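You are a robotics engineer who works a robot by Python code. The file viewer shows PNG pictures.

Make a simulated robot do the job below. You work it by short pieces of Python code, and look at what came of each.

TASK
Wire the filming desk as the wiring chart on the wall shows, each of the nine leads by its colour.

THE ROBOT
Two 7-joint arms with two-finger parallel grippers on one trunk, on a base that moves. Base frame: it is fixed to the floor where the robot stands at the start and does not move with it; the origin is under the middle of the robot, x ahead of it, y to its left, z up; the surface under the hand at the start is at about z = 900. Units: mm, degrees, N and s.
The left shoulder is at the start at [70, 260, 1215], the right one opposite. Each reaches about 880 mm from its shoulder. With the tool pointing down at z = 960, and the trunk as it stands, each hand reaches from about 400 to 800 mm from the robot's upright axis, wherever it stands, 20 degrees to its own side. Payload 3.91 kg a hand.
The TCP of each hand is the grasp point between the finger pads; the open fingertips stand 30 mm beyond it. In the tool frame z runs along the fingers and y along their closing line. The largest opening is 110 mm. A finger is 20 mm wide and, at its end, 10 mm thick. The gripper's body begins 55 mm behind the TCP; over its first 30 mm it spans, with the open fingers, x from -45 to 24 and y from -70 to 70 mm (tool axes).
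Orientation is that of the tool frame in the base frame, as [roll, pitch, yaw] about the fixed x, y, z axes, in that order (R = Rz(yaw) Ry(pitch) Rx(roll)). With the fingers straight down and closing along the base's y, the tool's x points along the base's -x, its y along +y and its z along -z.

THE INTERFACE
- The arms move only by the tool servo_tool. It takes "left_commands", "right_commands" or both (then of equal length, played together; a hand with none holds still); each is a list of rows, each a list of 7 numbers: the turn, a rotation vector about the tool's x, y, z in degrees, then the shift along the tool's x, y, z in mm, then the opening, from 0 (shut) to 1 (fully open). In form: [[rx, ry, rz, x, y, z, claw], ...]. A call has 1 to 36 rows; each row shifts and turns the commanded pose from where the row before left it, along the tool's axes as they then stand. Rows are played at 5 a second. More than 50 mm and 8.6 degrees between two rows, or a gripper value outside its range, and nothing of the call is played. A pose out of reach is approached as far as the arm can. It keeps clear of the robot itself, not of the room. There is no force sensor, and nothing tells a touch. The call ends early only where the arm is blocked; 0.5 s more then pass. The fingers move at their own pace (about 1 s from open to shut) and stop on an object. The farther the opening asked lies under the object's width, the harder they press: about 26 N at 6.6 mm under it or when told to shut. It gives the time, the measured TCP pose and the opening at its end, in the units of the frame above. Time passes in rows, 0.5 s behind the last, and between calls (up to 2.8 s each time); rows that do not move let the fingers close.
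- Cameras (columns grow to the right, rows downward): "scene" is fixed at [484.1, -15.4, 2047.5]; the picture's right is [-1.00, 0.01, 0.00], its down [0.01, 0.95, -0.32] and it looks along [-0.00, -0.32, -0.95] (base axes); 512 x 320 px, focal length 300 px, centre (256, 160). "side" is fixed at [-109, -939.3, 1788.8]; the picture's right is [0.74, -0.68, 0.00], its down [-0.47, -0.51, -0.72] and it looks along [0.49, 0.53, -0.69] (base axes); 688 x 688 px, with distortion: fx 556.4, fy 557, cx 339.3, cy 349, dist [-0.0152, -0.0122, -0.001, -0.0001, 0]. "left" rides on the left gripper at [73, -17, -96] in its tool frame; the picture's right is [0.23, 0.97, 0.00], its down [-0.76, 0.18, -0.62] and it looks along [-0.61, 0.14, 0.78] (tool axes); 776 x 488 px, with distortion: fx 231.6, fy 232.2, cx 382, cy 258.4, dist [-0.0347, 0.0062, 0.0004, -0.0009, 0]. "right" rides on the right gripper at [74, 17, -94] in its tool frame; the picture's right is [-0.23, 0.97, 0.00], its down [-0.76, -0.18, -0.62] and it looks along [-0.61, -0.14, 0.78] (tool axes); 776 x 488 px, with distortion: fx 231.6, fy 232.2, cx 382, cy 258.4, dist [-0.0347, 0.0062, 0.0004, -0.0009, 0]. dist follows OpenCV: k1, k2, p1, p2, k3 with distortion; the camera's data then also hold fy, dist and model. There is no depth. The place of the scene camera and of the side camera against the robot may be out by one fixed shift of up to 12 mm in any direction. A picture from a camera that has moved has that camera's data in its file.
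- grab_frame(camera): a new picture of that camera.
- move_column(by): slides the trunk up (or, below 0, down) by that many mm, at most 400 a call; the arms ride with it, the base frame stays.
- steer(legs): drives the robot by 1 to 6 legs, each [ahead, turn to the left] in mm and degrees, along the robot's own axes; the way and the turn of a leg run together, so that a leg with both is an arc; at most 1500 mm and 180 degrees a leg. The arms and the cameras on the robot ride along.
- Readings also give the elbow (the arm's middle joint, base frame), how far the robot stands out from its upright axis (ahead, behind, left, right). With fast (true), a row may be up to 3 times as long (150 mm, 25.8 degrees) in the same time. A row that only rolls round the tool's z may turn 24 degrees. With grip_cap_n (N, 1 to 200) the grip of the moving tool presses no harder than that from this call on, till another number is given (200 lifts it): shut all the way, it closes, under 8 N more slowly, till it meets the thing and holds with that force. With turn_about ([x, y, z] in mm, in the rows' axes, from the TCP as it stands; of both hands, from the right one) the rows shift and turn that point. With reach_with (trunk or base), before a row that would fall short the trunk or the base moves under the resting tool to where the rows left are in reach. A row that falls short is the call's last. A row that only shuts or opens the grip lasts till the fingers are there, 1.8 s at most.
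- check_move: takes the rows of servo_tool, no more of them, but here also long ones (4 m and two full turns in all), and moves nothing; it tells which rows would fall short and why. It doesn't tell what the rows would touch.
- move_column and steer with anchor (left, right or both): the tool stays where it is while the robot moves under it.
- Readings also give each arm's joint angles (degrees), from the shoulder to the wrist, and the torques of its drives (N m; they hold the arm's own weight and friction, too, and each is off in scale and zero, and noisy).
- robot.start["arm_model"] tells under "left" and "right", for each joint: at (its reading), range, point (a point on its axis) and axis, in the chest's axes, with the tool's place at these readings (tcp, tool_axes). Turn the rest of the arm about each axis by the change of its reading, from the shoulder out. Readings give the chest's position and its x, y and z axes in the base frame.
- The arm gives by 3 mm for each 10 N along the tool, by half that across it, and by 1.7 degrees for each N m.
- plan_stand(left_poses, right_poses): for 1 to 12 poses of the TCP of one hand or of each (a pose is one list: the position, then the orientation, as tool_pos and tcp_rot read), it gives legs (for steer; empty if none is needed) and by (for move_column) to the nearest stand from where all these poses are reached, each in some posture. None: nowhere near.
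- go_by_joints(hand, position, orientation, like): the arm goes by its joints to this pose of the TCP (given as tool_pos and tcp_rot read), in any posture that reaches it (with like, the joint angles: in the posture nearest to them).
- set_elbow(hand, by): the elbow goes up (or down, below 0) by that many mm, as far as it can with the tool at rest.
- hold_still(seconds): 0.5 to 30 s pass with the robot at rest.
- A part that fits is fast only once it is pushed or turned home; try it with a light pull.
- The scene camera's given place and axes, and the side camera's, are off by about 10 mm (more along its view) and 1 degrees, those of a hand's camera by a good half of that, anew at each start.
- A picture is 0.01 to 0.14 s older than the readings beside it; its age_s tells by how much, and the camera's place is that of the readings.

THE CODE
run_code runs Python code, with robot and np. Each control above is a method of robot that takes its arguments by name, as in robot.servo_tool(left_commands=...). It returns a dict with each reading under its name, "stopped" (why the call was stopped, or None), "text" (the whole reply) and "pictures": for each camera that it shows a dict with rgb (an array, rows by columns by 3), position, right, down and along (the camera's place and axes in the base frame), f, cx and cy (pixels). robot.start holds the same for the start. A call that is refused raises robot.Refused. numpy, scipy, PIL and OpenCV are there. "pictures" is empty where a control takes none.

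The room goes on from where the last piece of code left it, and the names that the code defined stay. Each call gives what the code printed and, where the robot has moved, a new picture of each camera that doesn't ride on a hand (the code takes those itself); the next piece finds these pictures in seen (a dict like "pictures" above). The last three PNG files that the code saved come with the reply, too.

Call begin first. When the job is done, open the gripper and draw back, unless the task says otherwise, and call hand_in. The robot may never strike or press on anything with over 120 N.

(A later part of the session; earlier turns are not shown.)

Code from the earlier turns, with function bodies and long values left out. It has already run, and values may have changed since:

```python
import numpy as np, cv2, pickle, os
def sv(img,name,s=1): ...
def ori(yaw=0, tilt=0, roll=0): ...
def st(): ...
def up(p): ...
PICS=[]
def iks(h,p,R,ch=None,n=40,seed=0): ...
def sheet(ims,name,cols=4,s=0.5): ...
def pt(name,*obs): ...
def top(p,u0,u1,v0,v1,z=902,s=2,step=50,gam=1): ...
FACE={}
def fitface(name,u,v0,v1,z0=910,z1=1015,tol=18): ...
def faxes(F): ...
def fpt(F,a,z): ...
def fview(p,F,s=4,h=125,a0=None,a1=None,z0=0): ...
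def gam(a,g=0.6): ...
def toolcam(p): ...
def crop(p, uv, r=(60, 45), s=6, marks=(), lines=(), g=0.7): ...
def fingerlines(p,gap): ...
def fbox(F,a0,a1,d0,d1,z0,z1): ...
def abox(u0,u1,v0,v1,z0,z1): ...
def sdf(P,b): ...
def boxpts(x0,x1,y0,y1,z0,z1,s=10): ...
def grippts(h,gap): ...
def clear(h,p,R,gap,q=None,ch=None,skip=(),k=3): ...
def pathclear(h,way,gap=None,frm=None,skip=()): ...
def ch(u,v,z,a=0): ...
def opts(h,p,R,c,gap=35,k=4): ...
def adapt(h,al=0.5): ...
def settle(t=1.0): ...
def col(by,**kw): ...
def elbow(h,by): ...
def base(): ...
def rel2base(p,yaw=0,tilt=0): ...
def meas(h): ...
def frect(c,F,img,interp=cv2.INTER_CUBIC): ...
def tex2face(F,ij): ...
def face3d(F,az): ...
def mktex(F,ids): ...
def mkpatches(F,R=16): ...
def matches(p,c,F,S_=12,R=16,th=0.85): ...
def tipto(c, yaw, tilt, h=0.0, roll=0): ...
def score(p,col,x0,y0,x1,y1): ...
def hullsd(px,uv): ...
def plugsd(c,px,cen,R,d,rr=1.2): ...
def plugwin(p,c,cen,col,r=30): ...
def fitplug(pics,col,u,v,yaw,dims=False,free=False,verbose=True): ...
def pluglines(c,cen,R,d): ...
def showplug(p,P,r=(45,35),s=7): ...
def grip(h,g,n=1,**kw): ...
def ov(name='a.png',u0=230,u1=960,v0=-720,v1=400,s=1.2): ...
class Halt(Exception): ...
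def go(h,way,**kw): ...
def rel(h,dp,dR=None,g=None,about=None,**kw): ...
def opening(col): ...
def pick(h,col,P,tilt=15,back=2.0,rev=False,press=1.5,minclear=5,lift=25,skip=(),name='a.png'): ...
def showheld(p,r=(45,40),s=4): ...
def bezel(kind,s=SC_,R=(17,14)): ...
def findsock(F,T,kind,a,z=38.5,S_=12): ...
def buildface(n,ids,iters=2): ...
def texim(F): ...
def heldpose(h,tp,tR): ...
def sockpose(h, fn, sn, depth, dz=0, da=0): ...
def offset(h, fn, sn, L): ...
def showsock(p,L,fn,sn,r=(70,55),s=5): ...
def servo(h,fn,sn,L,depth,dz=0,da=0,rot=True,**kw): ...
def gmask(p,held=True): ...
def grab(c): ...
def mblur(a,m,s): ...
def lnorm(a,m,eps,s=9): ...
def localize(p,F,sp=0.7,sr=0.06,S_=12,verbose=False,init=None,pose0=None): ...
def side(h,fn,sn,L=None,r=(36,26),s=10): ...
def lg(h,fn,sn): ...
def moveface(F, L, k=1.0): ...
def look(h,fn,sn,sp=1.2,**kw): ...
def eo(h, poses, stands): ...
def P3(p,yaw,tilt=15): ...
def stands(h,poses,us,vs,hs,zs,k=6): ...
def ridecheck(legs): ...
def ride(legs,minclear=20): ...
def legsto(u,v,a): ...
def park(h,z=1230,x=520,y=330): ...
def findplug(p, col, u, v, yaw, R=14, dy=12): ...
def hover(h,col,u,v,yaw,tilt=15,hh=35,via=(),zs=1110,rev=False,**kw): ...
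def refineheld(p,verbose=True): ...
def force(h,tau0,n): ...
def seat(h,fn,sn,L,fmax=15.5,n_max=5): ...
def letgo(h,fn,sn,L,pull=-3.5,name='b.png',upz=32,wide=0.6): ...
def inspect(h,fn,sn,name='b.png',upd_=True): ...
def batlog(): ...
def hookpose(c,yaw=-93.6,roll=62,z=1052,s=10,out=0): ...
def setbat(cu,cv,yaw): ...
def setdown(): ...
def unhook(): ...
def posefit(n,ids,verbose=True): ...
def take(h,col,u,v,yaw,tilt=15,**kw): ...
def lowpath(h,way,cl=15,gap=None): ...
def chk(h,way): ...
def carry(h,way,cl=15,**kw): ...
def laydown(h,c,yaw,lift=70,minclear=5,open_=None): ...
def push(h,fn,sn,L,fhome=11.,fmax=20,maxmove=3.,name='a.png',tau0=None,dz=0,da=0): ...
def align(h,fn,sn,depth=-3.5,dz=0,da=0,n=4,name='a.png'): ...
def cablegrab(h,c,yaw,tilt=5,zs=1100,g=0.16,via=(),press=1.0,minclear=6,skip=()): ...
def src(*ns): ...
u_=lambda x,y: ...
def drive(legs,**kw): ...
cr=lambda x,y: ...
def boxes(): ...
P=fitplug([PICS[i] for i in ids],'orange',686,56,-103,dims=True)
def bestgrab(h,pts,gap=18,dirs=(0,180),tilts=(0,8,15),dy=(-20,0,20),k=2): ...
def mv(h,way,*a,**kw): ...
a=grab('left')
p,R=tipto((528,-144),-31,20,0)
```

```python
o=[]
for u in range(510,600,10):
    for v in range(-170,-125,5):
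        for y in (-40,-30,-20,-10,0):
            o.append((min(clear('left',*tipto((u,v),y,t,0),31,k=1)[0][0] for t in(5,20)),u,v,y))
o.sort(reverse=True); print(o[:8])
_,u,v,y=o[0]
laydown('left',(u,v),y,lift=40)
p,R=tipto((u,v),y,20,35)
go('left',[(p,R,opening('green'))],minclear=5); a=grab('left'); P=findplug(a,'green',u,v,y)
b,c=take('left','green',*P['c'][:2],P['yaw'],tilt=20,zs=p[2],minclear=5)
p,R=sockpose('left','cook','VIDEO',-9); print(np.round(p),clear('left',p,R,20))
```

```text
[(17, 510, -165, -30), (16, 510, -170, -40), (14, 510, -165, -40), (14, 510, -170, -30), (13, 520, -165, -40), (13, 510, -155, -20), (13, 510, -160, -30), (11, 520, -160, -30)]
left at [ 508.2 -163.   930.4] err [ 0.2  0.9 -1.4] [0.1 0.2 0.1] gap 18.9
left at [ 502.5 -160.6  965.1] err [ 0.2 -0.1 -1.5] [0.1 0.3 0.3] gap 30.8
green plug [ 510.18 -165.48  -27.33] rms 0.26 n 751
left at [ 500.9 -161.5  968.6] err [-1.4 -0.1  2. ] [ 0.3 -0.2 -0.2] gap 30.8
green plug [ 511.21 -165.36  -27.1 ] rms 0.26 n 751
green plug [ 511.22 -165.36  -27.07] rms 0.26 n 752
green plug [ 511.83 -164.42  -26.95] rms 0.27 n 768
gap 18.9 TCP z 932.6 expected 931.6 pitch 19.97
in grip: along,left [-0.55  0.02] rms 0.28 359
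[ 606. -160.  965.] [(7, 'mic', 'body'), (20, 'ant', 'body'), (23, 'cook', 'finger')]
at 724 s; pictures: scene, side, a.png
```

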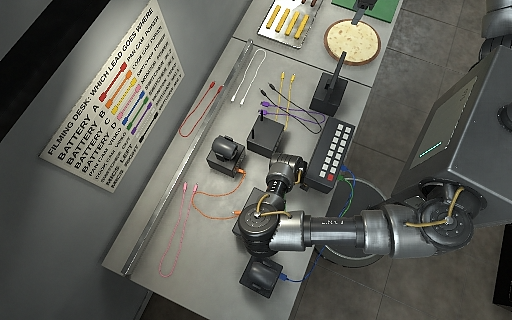

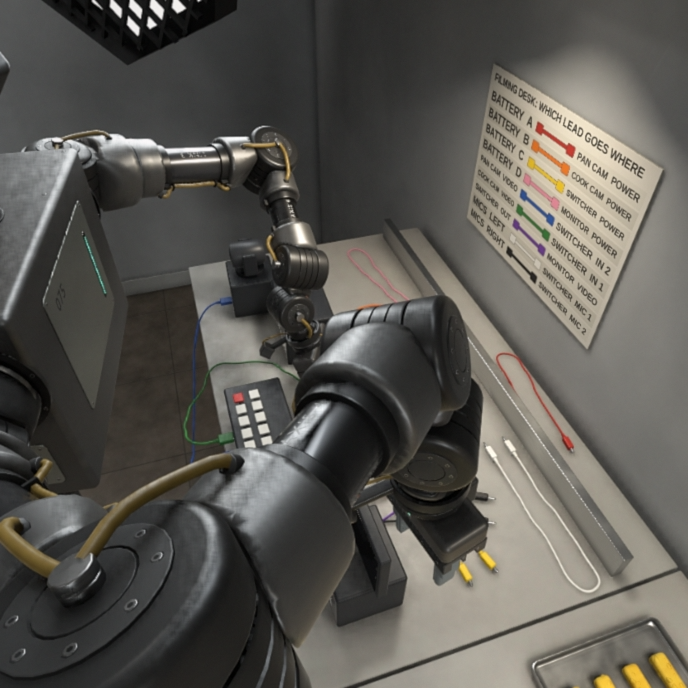

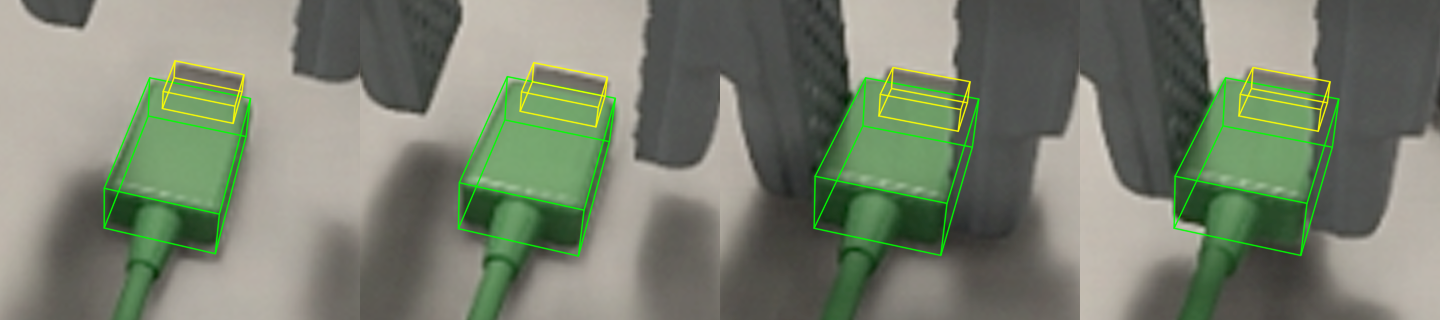

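```python
carry('left',[([520,-200,975],ori(-27,20)),([545,-270,1000],ori(-35,20)),([585,-230,1000],ori(-25,20)),(p+[-6,0,15],R)],cl=13)
go('left',(p,R),step=8,minclear=5)
L=align('left','cook','VIDEO')
L=push('left','cook','VIDEO',L)
sv(up(L['pic']),'c.png',1.2)
```

```text
path z [1013 1035 1041 1048 1049 1049 1049 1045 1045 1045 1045 1045 1045 1023]
left at [ 599.  -159.2 1021. ] err [-0.9  0.6 -1.8] [-0.2  0.1  0.2] gap 18.9
left at [ 607.4 -159.7  964. ] err [ 1.5  0.2 -0.5] [-0.2  0.1  0.2] gap 18.9
depth,right,up [-6.56 -0.39 -0.66] ypr [ 0.2  0.  -0.2] n 50 med 0.53 d [ 0.4 -0.2 -0.2 -0. ] sd [0.27 0.07 0.12 0.16]
face [ 649. -136.  900.] -1.96
depth,right,up [-5.56 -0.83 -0.27] ypr [-0.1  0.1 -0.2] n 45 med 0.56 d [-0.9  0.5 -0.7  0.1] sd [0.26 0.07 0.12 0.15]
depth,right,up [-4.14  0.04  0.66] ypr [ 0.   0.1 -0.2] n 49 med 0.55 d [-0.4  1.1  0.3  0.1] sd [0.26 0.07 0.11 0.15]
depth,right,up [-3.82  0.3   0.48] ypr [-0.   0.1 -0.2] n 47 med 0.54 d [-0.1  0.6  0.3  0.1] sd [0.27 0.07 0.11 0.15]
0N -3.7(0.2,0.4) | 0N -3.1(-0.0,0.3) | 1N -1.3(-0.8,-0.7) | 0N -0.8(-0.1,-0.5) | 0N -0.9(0.5,0.2) | 0N -1.1(0.8,0.6) | 1N -0.7(-0.2,-0.4) | 1N -0.1(-0.6,-0.7) | 2N 0.4(-0.4,-0.7) | 6N 3.0(-0.4,-1.0) | 8N 3.3(-0.1,-0.8) | 9N 4.5(-0.1,-0.9) | 10N 4.9(-0.1,-0.8) s2.1 | 11N 5.2(-0.1,-0.8) s3.1 | 10N 5.9(-0.2,-0.9) s4.3 | 10N 8.1(0.0,-0.8) s3.9 | 10N 8.6(-0.0,-0.8) s3.8 | 8N 8.7(0.0,-0.8) s7.7
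END home ypr [-2.7  0.7  0. ] n 65
at 740 s; pictures: scene, side, a.png, c.png
```

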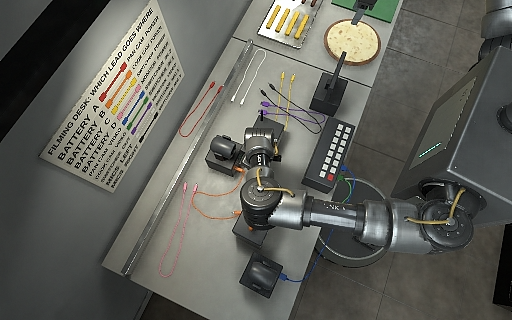

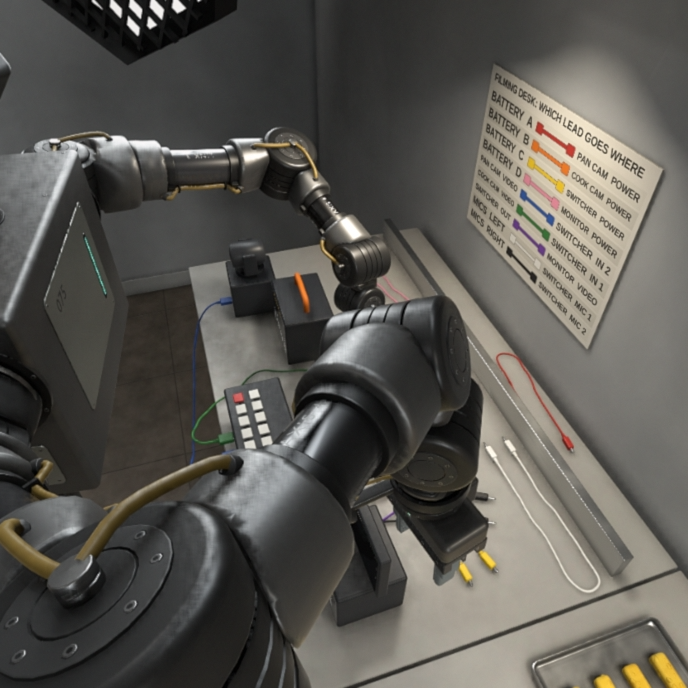

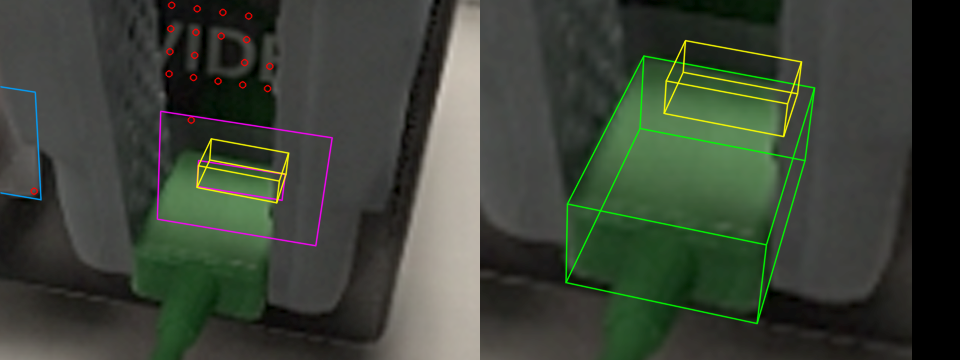

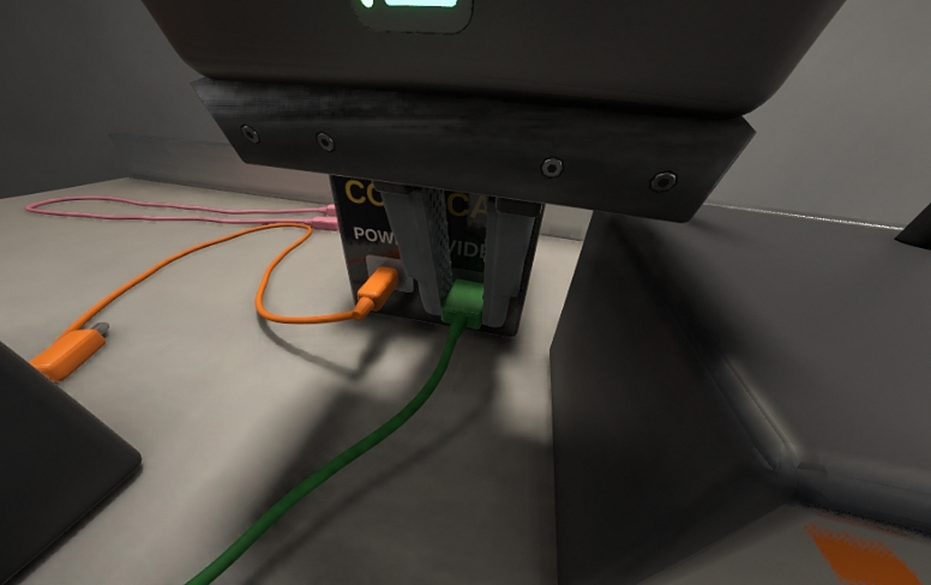

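```python
moveface(FACE['cook'],L); L=look('left','cook','VIDEO',2.0,sy=1.0) | dict(tau0=L['tau0'])
letgo('left','cook','VIDEO',L,wide=0.4)
go('left',[([590,-150,1060],ori(-10,15)),([500,-130,1120],ori(-25,0),1.0)],minclear=6,step=25); a=grab('left')
sv(top(a,330,730,-300,100,s=2),'a.png')
```

```text
face [ 655.6 -138.6  900. ] 0.53
depth,right,up [ 8.6   0.06 -0.75] ypr [-2.8  0.7 -0. ] n 64 med 0.62 d [-0.1 -0.  -0.2  0.1] sd [0.22 0.07 0.1  0.16]
pull F -3.4 depth,right,up [ 8.69 -0.06 -0.71] ypr [-0.8 -0.1  0.1] n 57 med 0.63 d [ 2.9 -1.6 -0.4 -1.6] sd [0.23 0.08 0.1  0.16]
loc n 127 med 0.66 d [ 2.66 -1.98 -0.56] [-0.05 -0.02  0.   -1.73] sd [0.17 0.05 0.11 0.11]
face [ 653.7 -136.5  900. ] -1.21
left at [ 500.  -130.8 1120.8] err [ 0.  -0.8  0.8] [-0.1 -0.2 -0.2] gap 109.9
at 748 s; pictures: scene, side, b.png, a.png
```

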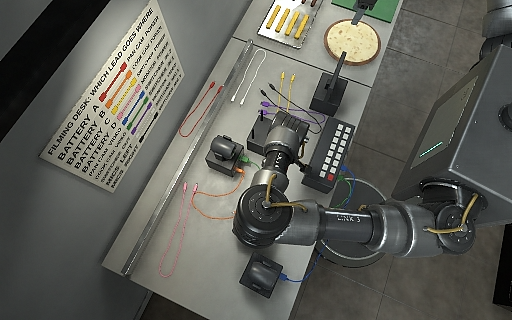

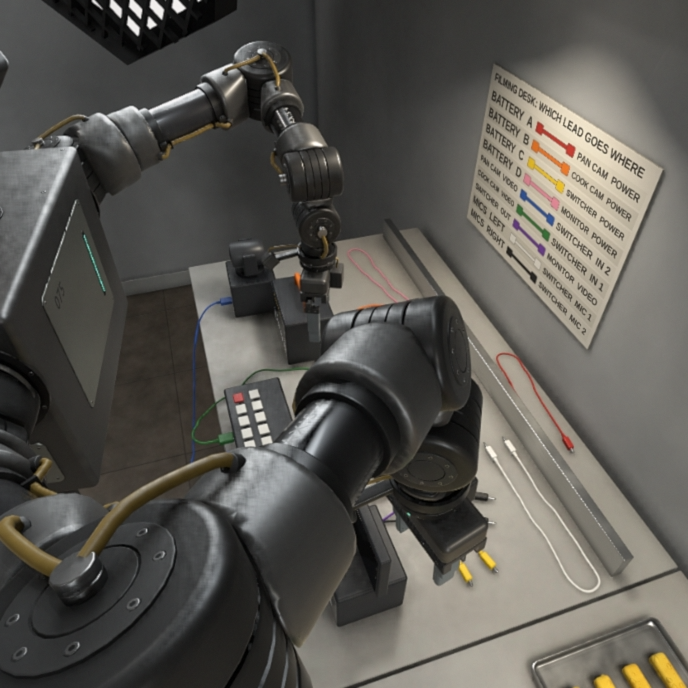

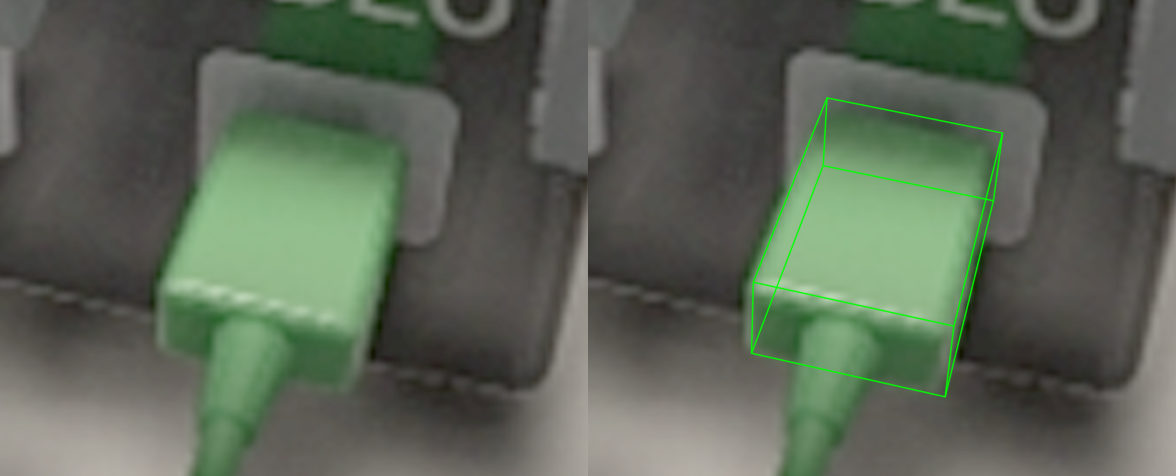

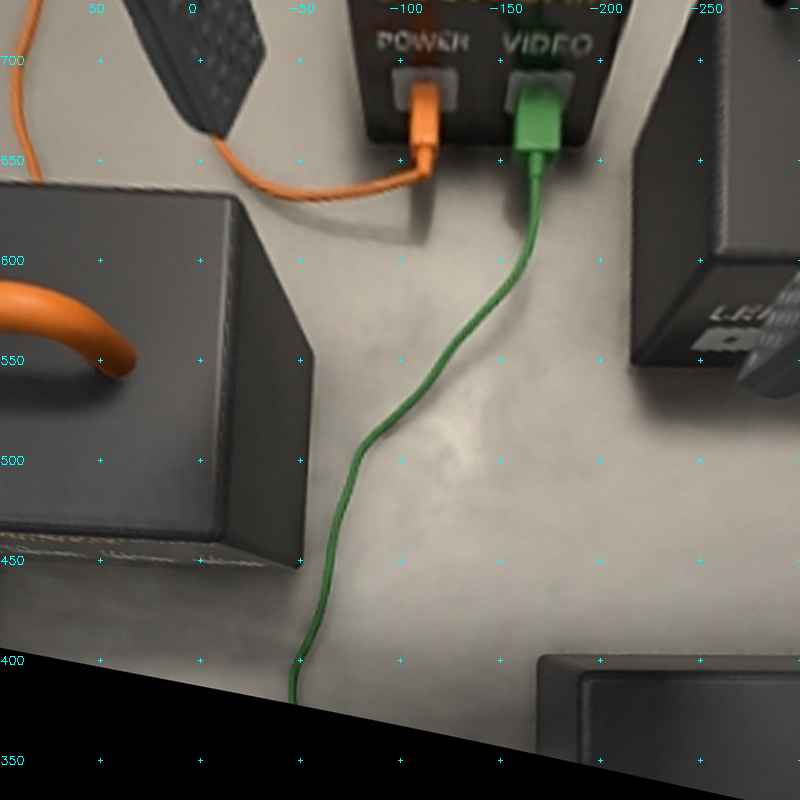

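```python
bestgrab('left',[(470,-69),(440,-64),(420,-59),(405,-52),(390,-46),(370,-46)],k=3,dirs=(0,),tilts=(0,8,15,22))
a=grab('scene'); sv(top(a,120,720,-350,150,s=1.5),'a.png')
```

```text
[440. -64.] 169 [((-16, 'bat', 'body'), 189, 0), ((-26, 'bat', 'body'), 189, 8), ((-32, 'bat', 'body'), 169, 0)]
[420. -59.] 161 [((-12, 'bat', 'camera'), 181, 0), ((-20, 'bat', 'body'), 161, 0), ((-23, 'bat', 'camera'), 181, 8)]
[405. -52.] 157 [((-9, 'bat', 'body'), 157, 0), ((-12, 'bat', 'camera'), 177, 0), ((-21, 'bat', 'body'), 157, 8)]
[390. -46.] 170 [((-3, 'bat', 'camera'), 150, 0), ((-12, 'bat', 'camera'), 190, 0), ((-12, 'bat', 'camera'), 170, 0)]
at 748 s; pictures: a.png
```

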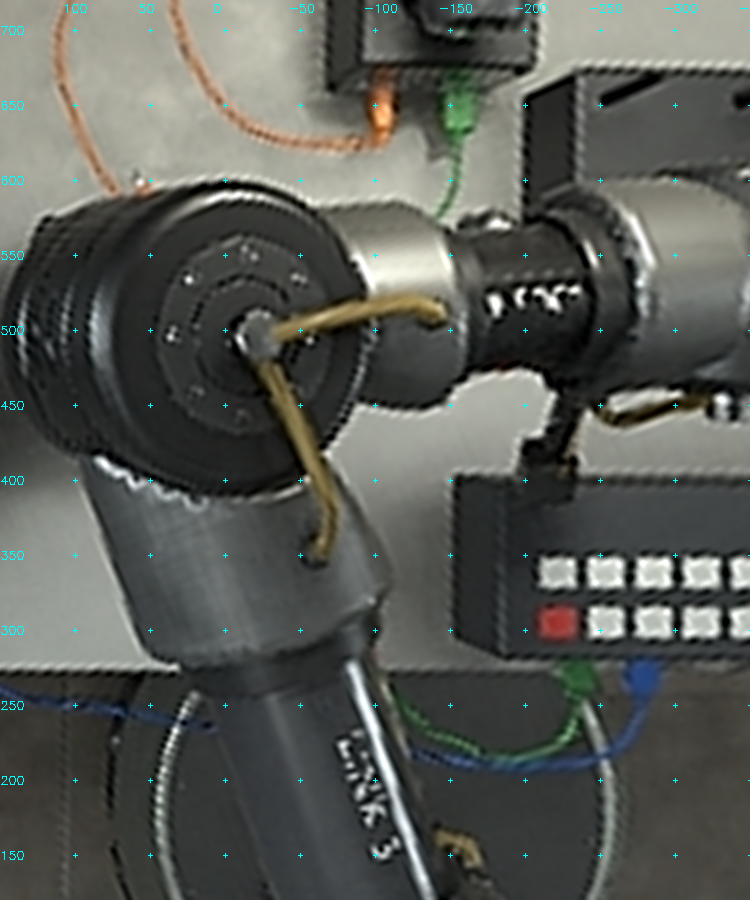

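```python
go('left',[rel2base((520,240,1200),-25,5)],step=30)
ride(legsto(-126,-218,0)); st()
bestgrab('left',[(470,-69),(440,-64),(420,-59),(405,-52),(390,-46),(370,-46)],k=3,dirs=(180,),tilts=(0,8,15,22))
a=grab('left'); sv(top(a,200,730,-330,100,s=1.8),'a.png')
```

```text
left at [ 570.  -126.6 1201.7] err [1.  1.4 1.7] [0.1 0.4 0.2] gap 109.9
base [-127. -211.] 0.3 None
left [ 391.6   30.7 1201.2] ytr [-24.2   4.6  -0.1] gap 109.9 q [113.6, 33.7, -113.4, 108.8, -71.2, 11.8, 139.3] elb [ 245.  233. 1518.]
right [ 358.6 -540.1 1268.7] ytr [20.7  5.2  0. ] gap 55.2 q [130.3, 45.3, -122.6, 116.0, -72.2, 19.7, 136.7] elb [ 174. -723. 1570.]
base [-127. -211.] 0.3 chest z 1396.8 t 755.6 None
[440. -64.] 169 [((-3, 'bat', 'bump'), 369, 22), ((-12, 'bat', 'bump'), 369, 15), ((-13, 'bat', 'bump'), 349, 22)]
[420. -59.] 161 [((14, 'bat', 'bump'), 361, 22), ((3, 'bat', 'bump'), 341, 22), ((2, 'bat', 'bump'), 361, 15)]
[405. -52.] 157 [((28, 'bat', 'bump'), 357, 22), ((17, 'bat', 'bump'), 357, 15), ((15, 'bat', 'bump'), 337, 22)]
[390. -46.] 170 [((42, 'bat', 'bump'), 370, 22), ((39, 'bat', 'bump'), 350, 22), ((31, 'bat', 'bump'), 370, 15)]
at 756 s; pictures: scene, side, a.png
```

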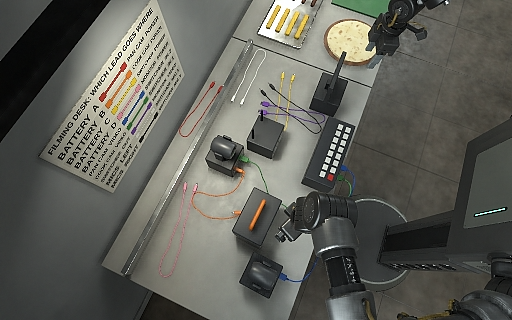

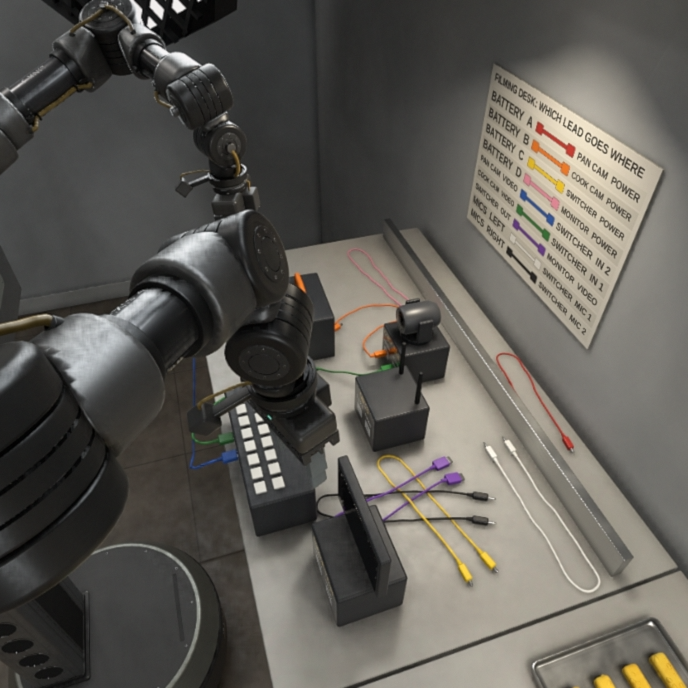

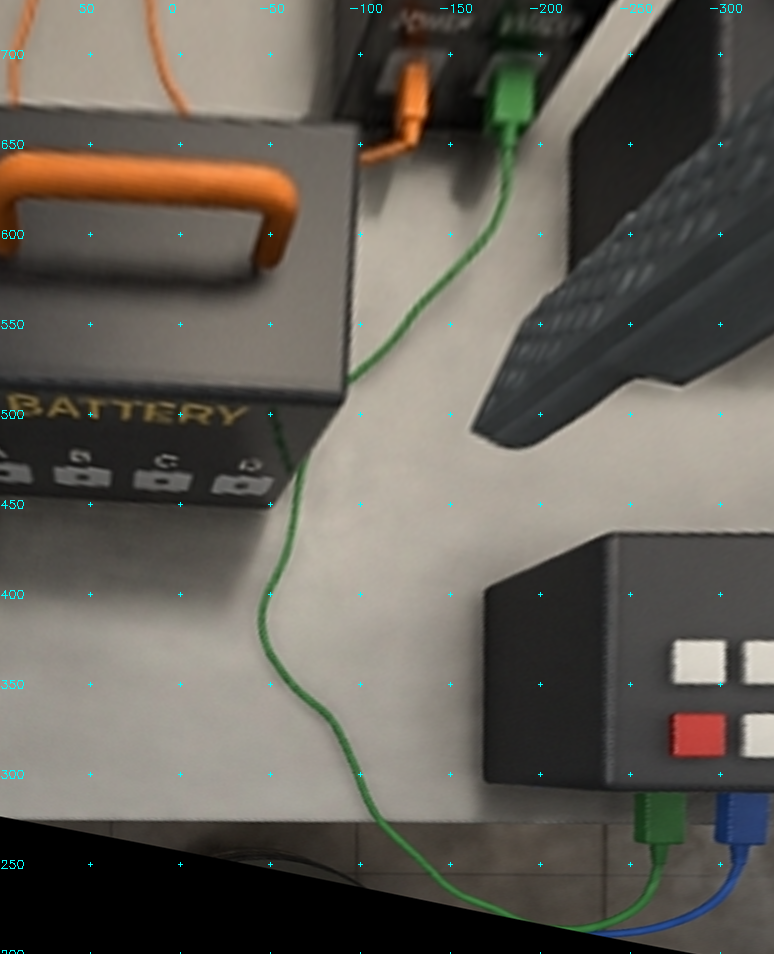

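```python
ims=cablegrab('left',(410,-54),-15,tilt=20,zs=1080,g=0.2)
go('left',[([398,-54,965],ori(-15,20)),([405,-110,975],ori(-45,15)),([432,-170,972],ori(-65,8)),([440,-195,968],ori(-65,5))],step=8,minclear=6,al=0)
settle(.5); a=grab('left'); b=grab('scene'); sv(up(a),'b.png',1.2); sv(top(b,150,720,-350,150,s=1.5),'a.png')
```

```text
left at [402.1 -54.6 957.4] err [ 0.7 -2.9  0.8] [ 0.1 -0.  -0.2] gap 22.5
gap 3.1
NOT MOVED, clearance [(13, 'bat', 'bump'), (7, 'bat', 'body'), (4, 'bat', 'body'), (13, 'keys', 'body')]
Traceback (most recent call last):
  File "code156", line 2, in <module>
    go('left',[([398,-54,965],ori(-15,20)),([405,-110,975],ori(-45,15)),([432,-170,972],ori(-65,8)),([440,-195,968],ori(-65,5))],step=8,minclear=6,al=0)
    ~~^^^^^^^^^^^^^^^^^^^^^^^^^^^^^^^^^^^^^^^^^^^^^^^^^^^^^^^^^^^^^^^^^^^^^^^^^^^^^^^^^^^^^^^^^^^^^^^^^^^^^^^^^^^^^^^^^^^^^^^^^^^^^^^^^^^^^^^^^^^^^^^^^^
  File "code49", line 5, in go
    if not _go(h,way,**kw): raise Halt('move not made or stopped')
                            ^^^^^^^^^^^^^^^^^^^^^^^^^^^^^^^^^^^^^^
Halt: move not made or stopped
at 760 s; pictures: scene, side
```

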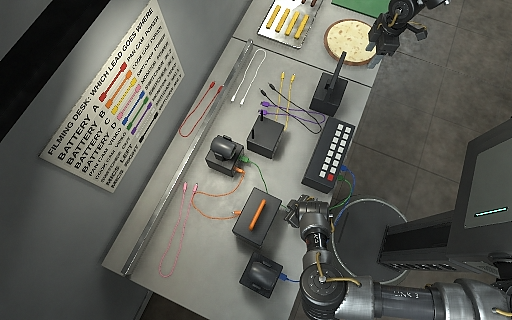

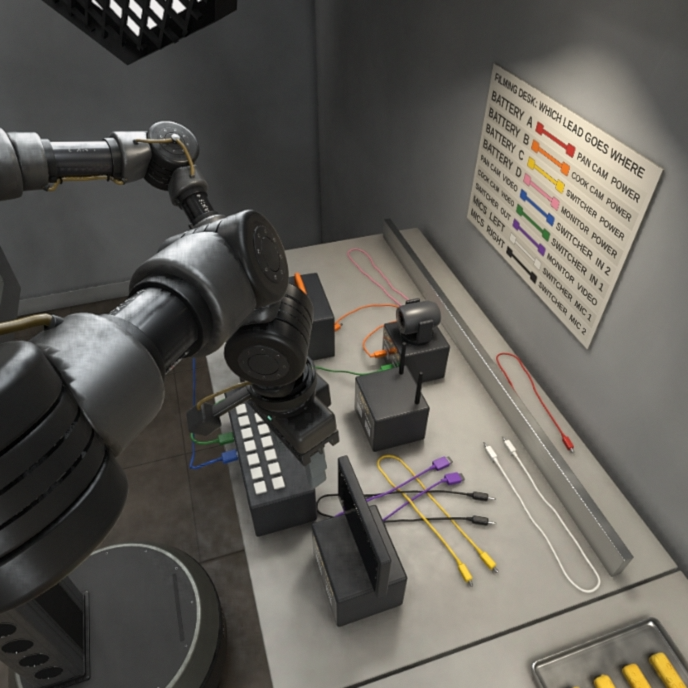

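```python
go('left',[([400,-58,975],ori(-15,20)),([408,-115,992],ori(-40,15)),([432,-175,985],ori(-62,8)),([440,-198,968],ori(-65,5))],step=8,minclear=6,al=0)
settle(.5); a=grab('left'); b=grab('scene'); sv(up(a),'b.png',1.2); sv(top(b,150,720,-350,150,s=1.5),'a.png')
```

```text
left at [ 437.5 -197.8  967. ] err [-2.5  0.2 -1. ] [-0.3 -0.3  0. ] gap 3.1
at 766 s; pictures: scene, side, b.png, a.png
```

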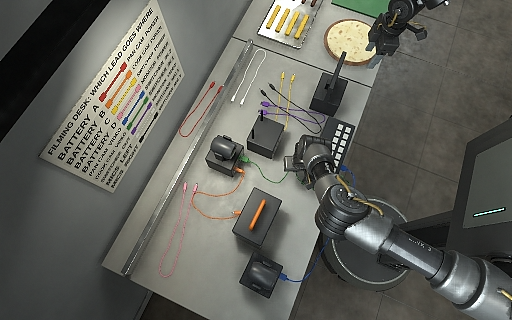

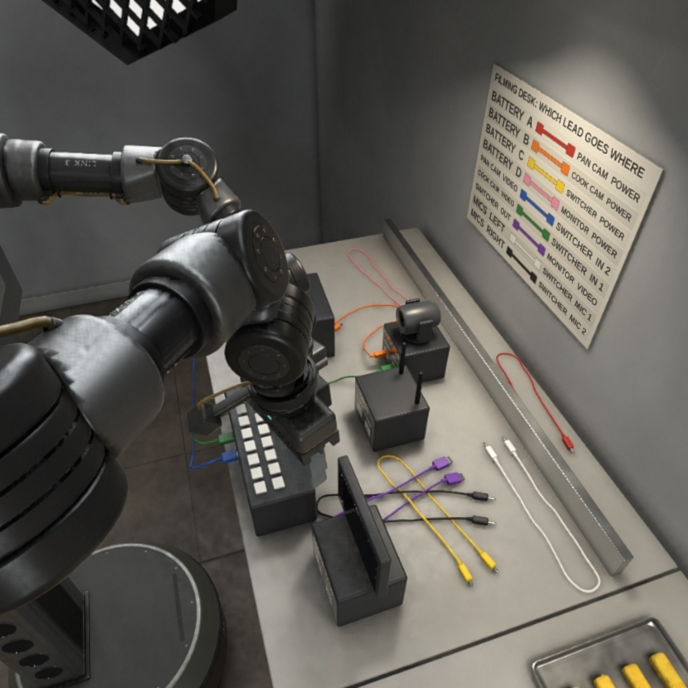

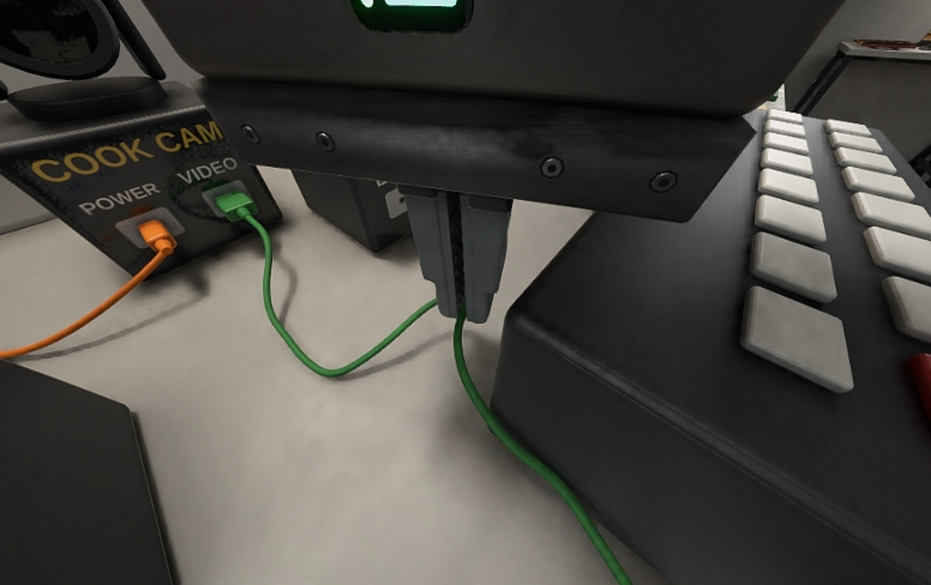

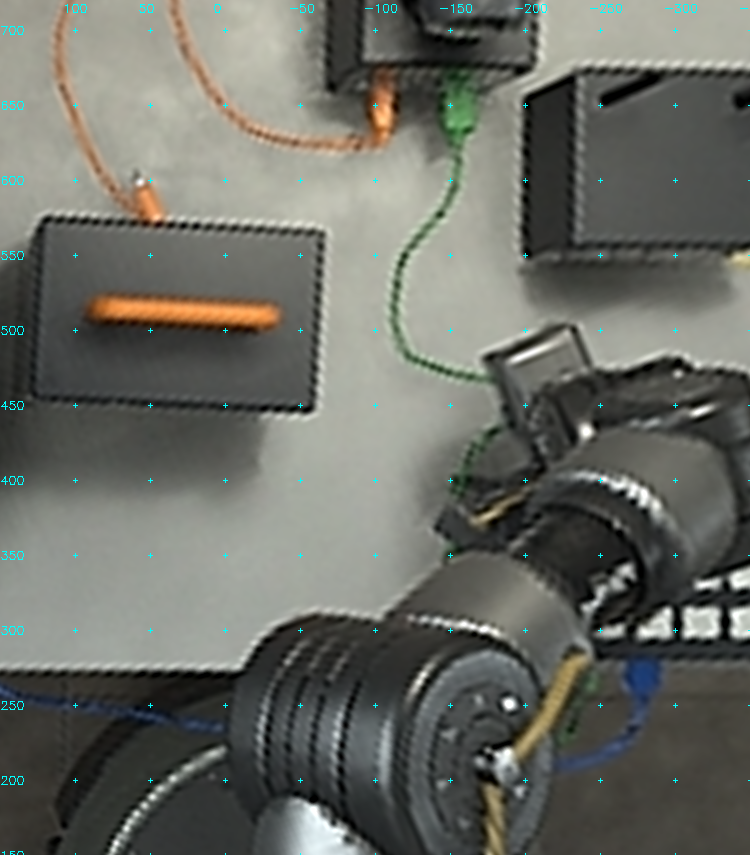

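```python
go('left',[([455,-228,965],ori(-70,5)),([468,-255,958],ori(-75,3))],step=6,minclear=6,al=0)
settle(.5); a=grab('left'); sv(up(a),'b.png',1.2)
grip('left',0.2); go('left',[([468,-250,1030],ori(-75,3)),([480,-150,1130],ori(-30,0),1.0)],step=25,minclear=5); settle(1)
a=grab('left'); sv(top(a,330,730,-330,100,s=1.8),'a.png')
```

```text
left at [ 469.  -254.7  957. ] err [ 1.   0.3 -1. ] [ 0.  -0.1 -0.1] gap 3.1
left at [ 478.3 -148.5 1130. ] err [-1.7  1.5  0. ] [-0.1 -0.1 -0.3] gap 109.9
at 774 s; pictures: scene, side, b.png, a.png
```

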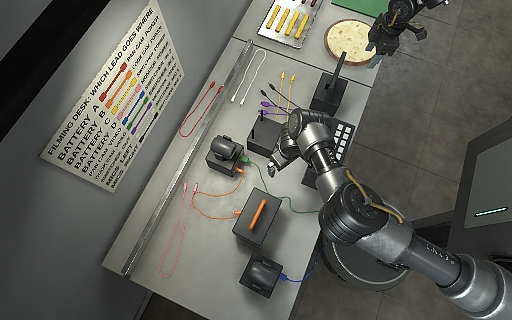

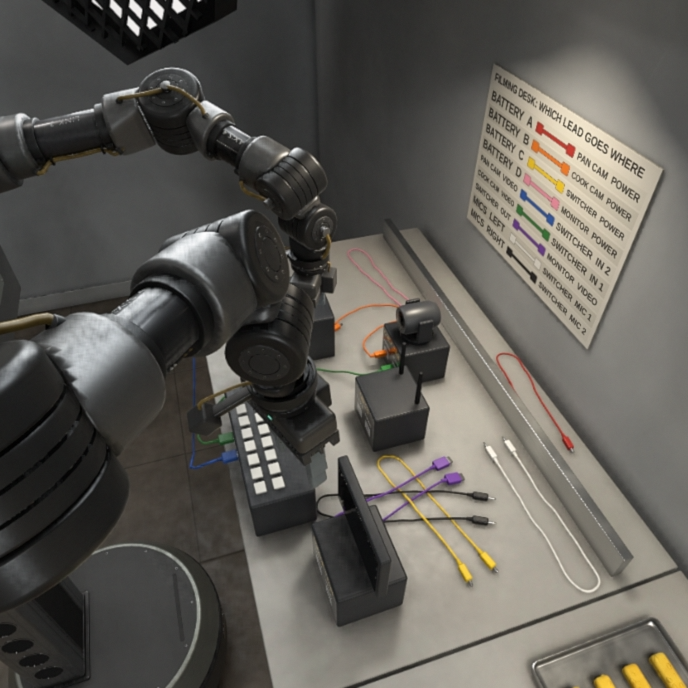

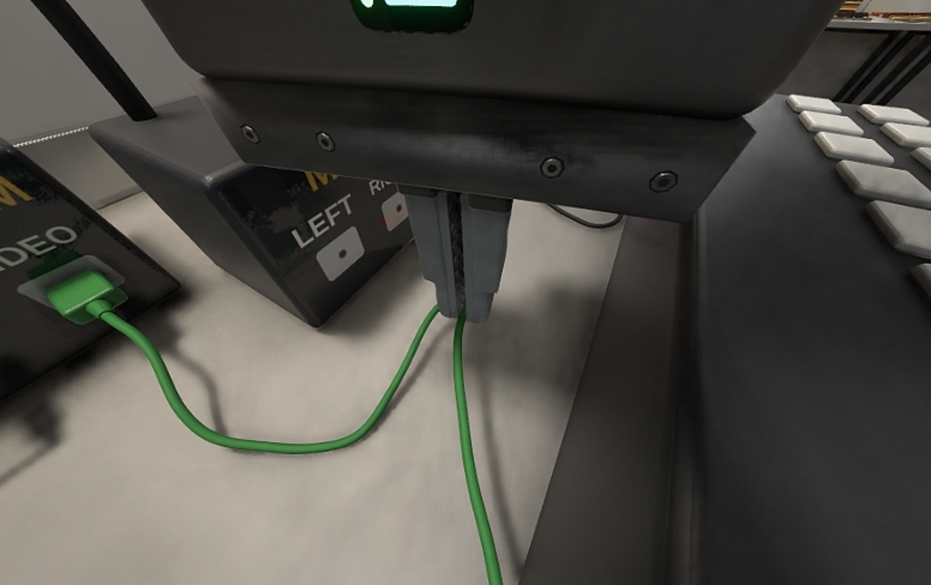

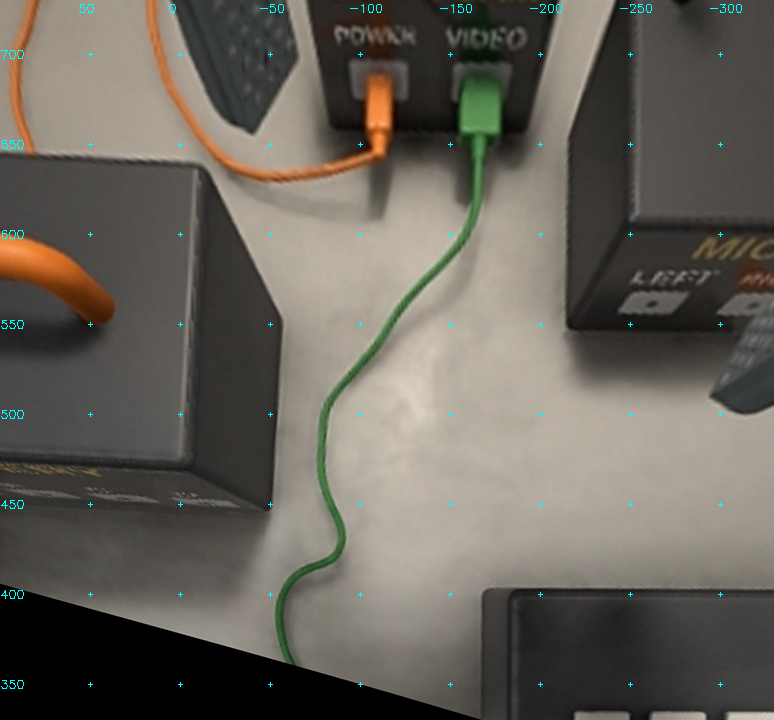

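```python
bestgrab('right',[(500,-81),(475,-78),(460,-81),(447,-86),(436,-90),(425,-89)],k=3,dirs=(180,),tilts=(8,15,22,28),dy=(-30,-15,0,15))
for y in (0,15,30): 
    mg,Q=eo('right',[P3(tipto((447,-86),y,22,0)[0],y,22),P3(tipto((447,-86),y,22,150)[0],y,22),P3((440,-220,1000),y+15,10)],[(-127,-211,0,1396),(-127,-160,0,1396),(-127,-120,0,1396),(-160,-100,0,1396)]); print(y,np.round(mg).tolist())
for c in ((502.5,30),(528,-68)):
    p,R=hookpose(c,yaw=-93.3,z=1052.3,roll=68,s=11); print(np.round(p),np.round(R,2).tolist())
    for b_ in ((-127,-211),(-127,-160),(-127,-120),(-160,-100)):
        o=iks('left',p,R,ch(*b_,1396,0))[:2]; print(b_,[(round(x[0]),np.round(x[1]).astype(int).tolist()) for x in o])
```

```text
[475. -78.] 180 [((-11, 'bat', 'bump'), 375, 28), ((-13, 'bat', 'body'), 360, 28), ((-14, 'bat', 'bump'), 375, 22)]
[460. -81.] -164 [((5, 'bat', 'bump'), 31, 28), ((-4, 'bat', 'bump'), 31, 22), ((-5, 'bat', 'bump'), 16, 28)]
[447. -86.] -159 [((2, 'bat', 'bump'), 21, 22), ((1, 'bat', 'bump'), 6, 28), ((0, 'sw', 'camera'), 36, 22)]
[436. -90.] -172 [((3, 'bat', 'bump'), 23, 15), ((3, 'bat', 'bump'), -7, 28), ((2, 'sw', 'body'), 8, 22)]
0 [[6.0, 3.0, 18.0], [12.0, 2.0, 20.0], [17.0, -1.0, 21.0], [19.0, 6.0, 22.0]]
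15 [[8.0, 8.0, 22.0], [16.0, 13.0, 23.0], [22.0, 12.0, 24.0], [23.0, 17.0, 25.0]]
30 [[10.0, 11.0, 24.0], [19.0, 19.0, 25.0], [25.0, 22.0, 26.0], [26.0, 24.0, 26.0]]
[ 492.   31. 1056.] [[0.06, 0.37, 0.93], [1.0, -0.02, -0.05], [0.0, 0.93, -0.37]]
(-127, -211) [(38, [57, 44, -101, 106, 37, -56, -25]), (37, [44, 43, -82, 107, 32, -53, -35])]
(-127, -160) [(39, [57, 37, -103, 105, 43, -61, -31]), (38, [33, 32, -67, 106, 36, -55, -54])]
(-127, -120) [(41, [32, 25, -67, 103, 43, -56, -63]), (40, [23, 19, -51, 104, 37, -52, -74])]
(-160, -100) [(47, [43, 25, -78, 96, 37, -58, -47]), (42, [31, 19, -59, 96, 35, -53, -64])]
[ 518.  -67. 1056.] [[0.06, 0.37, 0.93], [1.0, -0.02, -0.05], [0.0, 0.93, -0.37]]
(-127, -211) [(46, [45, 28, -81, 98, 38, -59, -44]), (46, [35, 24, -66, 98, 37, -55, -57])]
(-127, -160) [(40, [47, 21, -87, 94, 44, -62, -46]), (40, [37, 17, -71, 94, 44, -57, -62])]
(-127, -120) [(40, [62, 17, -106, 91, 37, -70, -21]), (39, [53, 16, -95, 90, 45, -66, -39])]
(-160, -100) [(36, [59, 13, -98, 83, 27, -66, -19]), (34, [72, 12, -113, 84, 5, -69, 16])]
at 774 s; pictures: none, as the robot has not moved
```

```python
go('left',[([400,80,1200],ori(-30,5))],step=35)
bestgrab('right',[(565,-131),(555,-120),(545,-111),(535,-103),(525,-95)],k=3,dirs=(0,),tilts=(0,4,8,12,15),dy=(-20,-10,0,10,20))
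def tippose(t,R,s=28): return np.array(t,float)-R[:,2]*s,R
tail=np.array([615,-161,938.])
HW=[((545,-113,925),ori(135,8)),((538,-150,968),ori(140,8,10)),((548,-190,982),ori(150,5,25))]
for t,R in HW: print(round(np.linalg.norm(t-tail)),np.round(R[:,2],2),clear('right',*tippose(t,R),3))
for t,R in [((548,-190,982),ori(150,5,-25))]: print(np.round(R[:,2],2),clear('right',*tippose(t,R),3))
```

```text
left at [ 399.8   78.  1199.5] err [-0.2 -2.  -0.5] [ 0.  -0.1  0.2] gap 109.9
[ 555. -120.] 135 [((11, 'bat', 'bump'), 125, 0), ((10, 'mic', 'camera'), 115, 0), ((10, 'bat', 'bump'), 145, 4)]
[ 545. -111.] 140 [((7, 'bat', 'bump'), 120, 4), ((5, 'bat', 'bump'), 150, 8), ((4, 'cook', 'camera'), 150, 12)]
[ 535. -103.] 141 [((3, 'bat', 'bump'), 151, 15), ((3, 'bat', 'bump'), 141, 15), ((1, 'bat', 'bump'), 131, 12)]
86 [-0.1   0.1  -0.99] [(6, 'bat', 'bump'), (20, 'ant', 'camera'), (22, 'mic', 'camera')]
83 [-0.22 -0.04 -0.98] [(0, 'ant', 'camera'), (29, 'cookhead', 'camera'), (42, 'bat', 'body')]
85 [-0.29 -0.32 -0.9 ] [(4, 'cookhead', 'camera'), (6, 'ant', 'camera'), (10, 'mic', 'finger')]
[ 0.14  0.41 -0.9 ] [(0, 'mic', 'finger'), (14, 'ant2', 'camera'), (39, 'ant', 'camera')]
at 776 s; pictures: scene, side
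```

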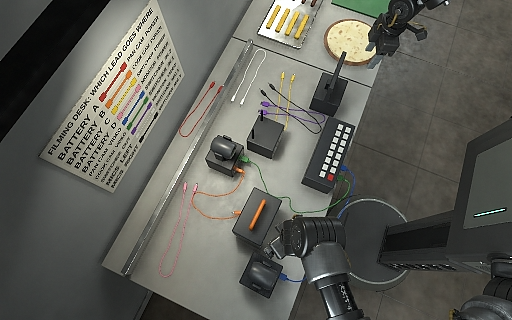

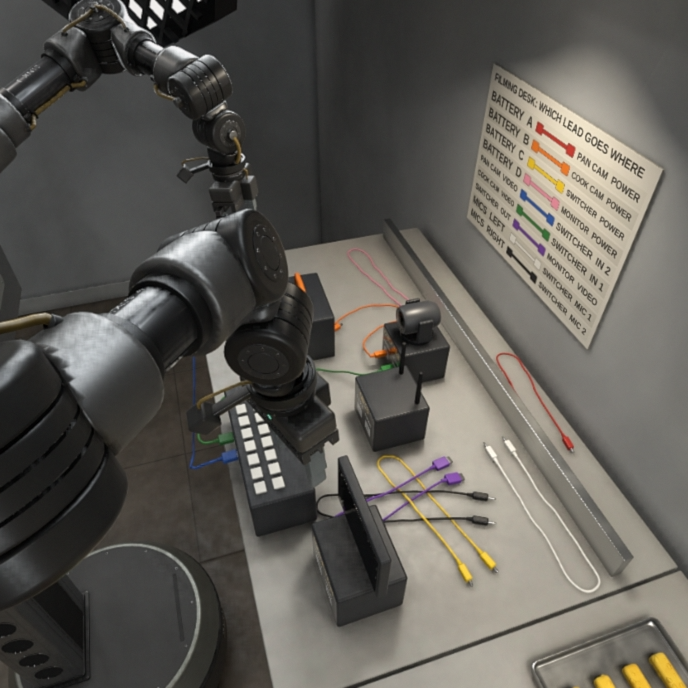

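```python
F=FACE['bat']; print(F['c'],F['yaw'],F['rng']); BID=[]
for p,yw,tl in [((405,60,985),-5,18),((408,30,1000),-5,12),((402,0,985),-5,20),((412,-15,1003),-3,15),((408,45,1008),-10,16)]:
    try:
        go('left',([([p[0],p[1],1080],ori(yw,tl))] if not BID else [])+[(p,ori(yw,tl))],step=25,minclear=8); BID.append(grab('left')['id'])
    except Halt: pass
sheet([up(PICS[i]) for i in BID],'a.png',2,0.8)
ii=posefit('bat',BID); buildface('bat',ii); sv(texim(FACE['bat']),'b.png',2)
```

```text
[448.96207195  30.88332345 900.        ] -3.3 (-84, 79, 12, 116)
NOT MOVED, clearance [(18, 'panhead', 'finger'), (6, 'pan', 'finger')]
left at [ 408.6   31.8 1000.1] err [0.6 1.8 0.1] [0.1 0.1 0.2] gap 109.9
left at [402.8   0.  984.4] err [ 0.8  0.  -0.6] [-0.2 -0.1  0.1] gap 109.9
left at [ 411.   -15.3 1004.3] err [-1.  -0.3  1.3] [-0.1  0.  -0.2] gap 109.9
left at [ 407.6   45.9 1009.4] err [-0.4  0.9  1.4] [0.3 0.4 0.1] gap 109.9
bat [448.82  31.59  -3.05] sd [0.46 0.41 0.1 ] 9 obs [346, 347, 348, 349] rms px 0.03
bat A [-62.15  38.45] 0.98 [452.1  93.7 938.4]
bat B [-22.05  38.45] 0.98 [450.   53.6 938.4]
bat C [18.  38.5] 0.98 [447.9  13.6 938.5]
bat D [58.11 38.52] 0.97 [445.7 -26.4 938.5]
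67 patches
at 782 s; pictures: scene, side, a.png, b.png
```

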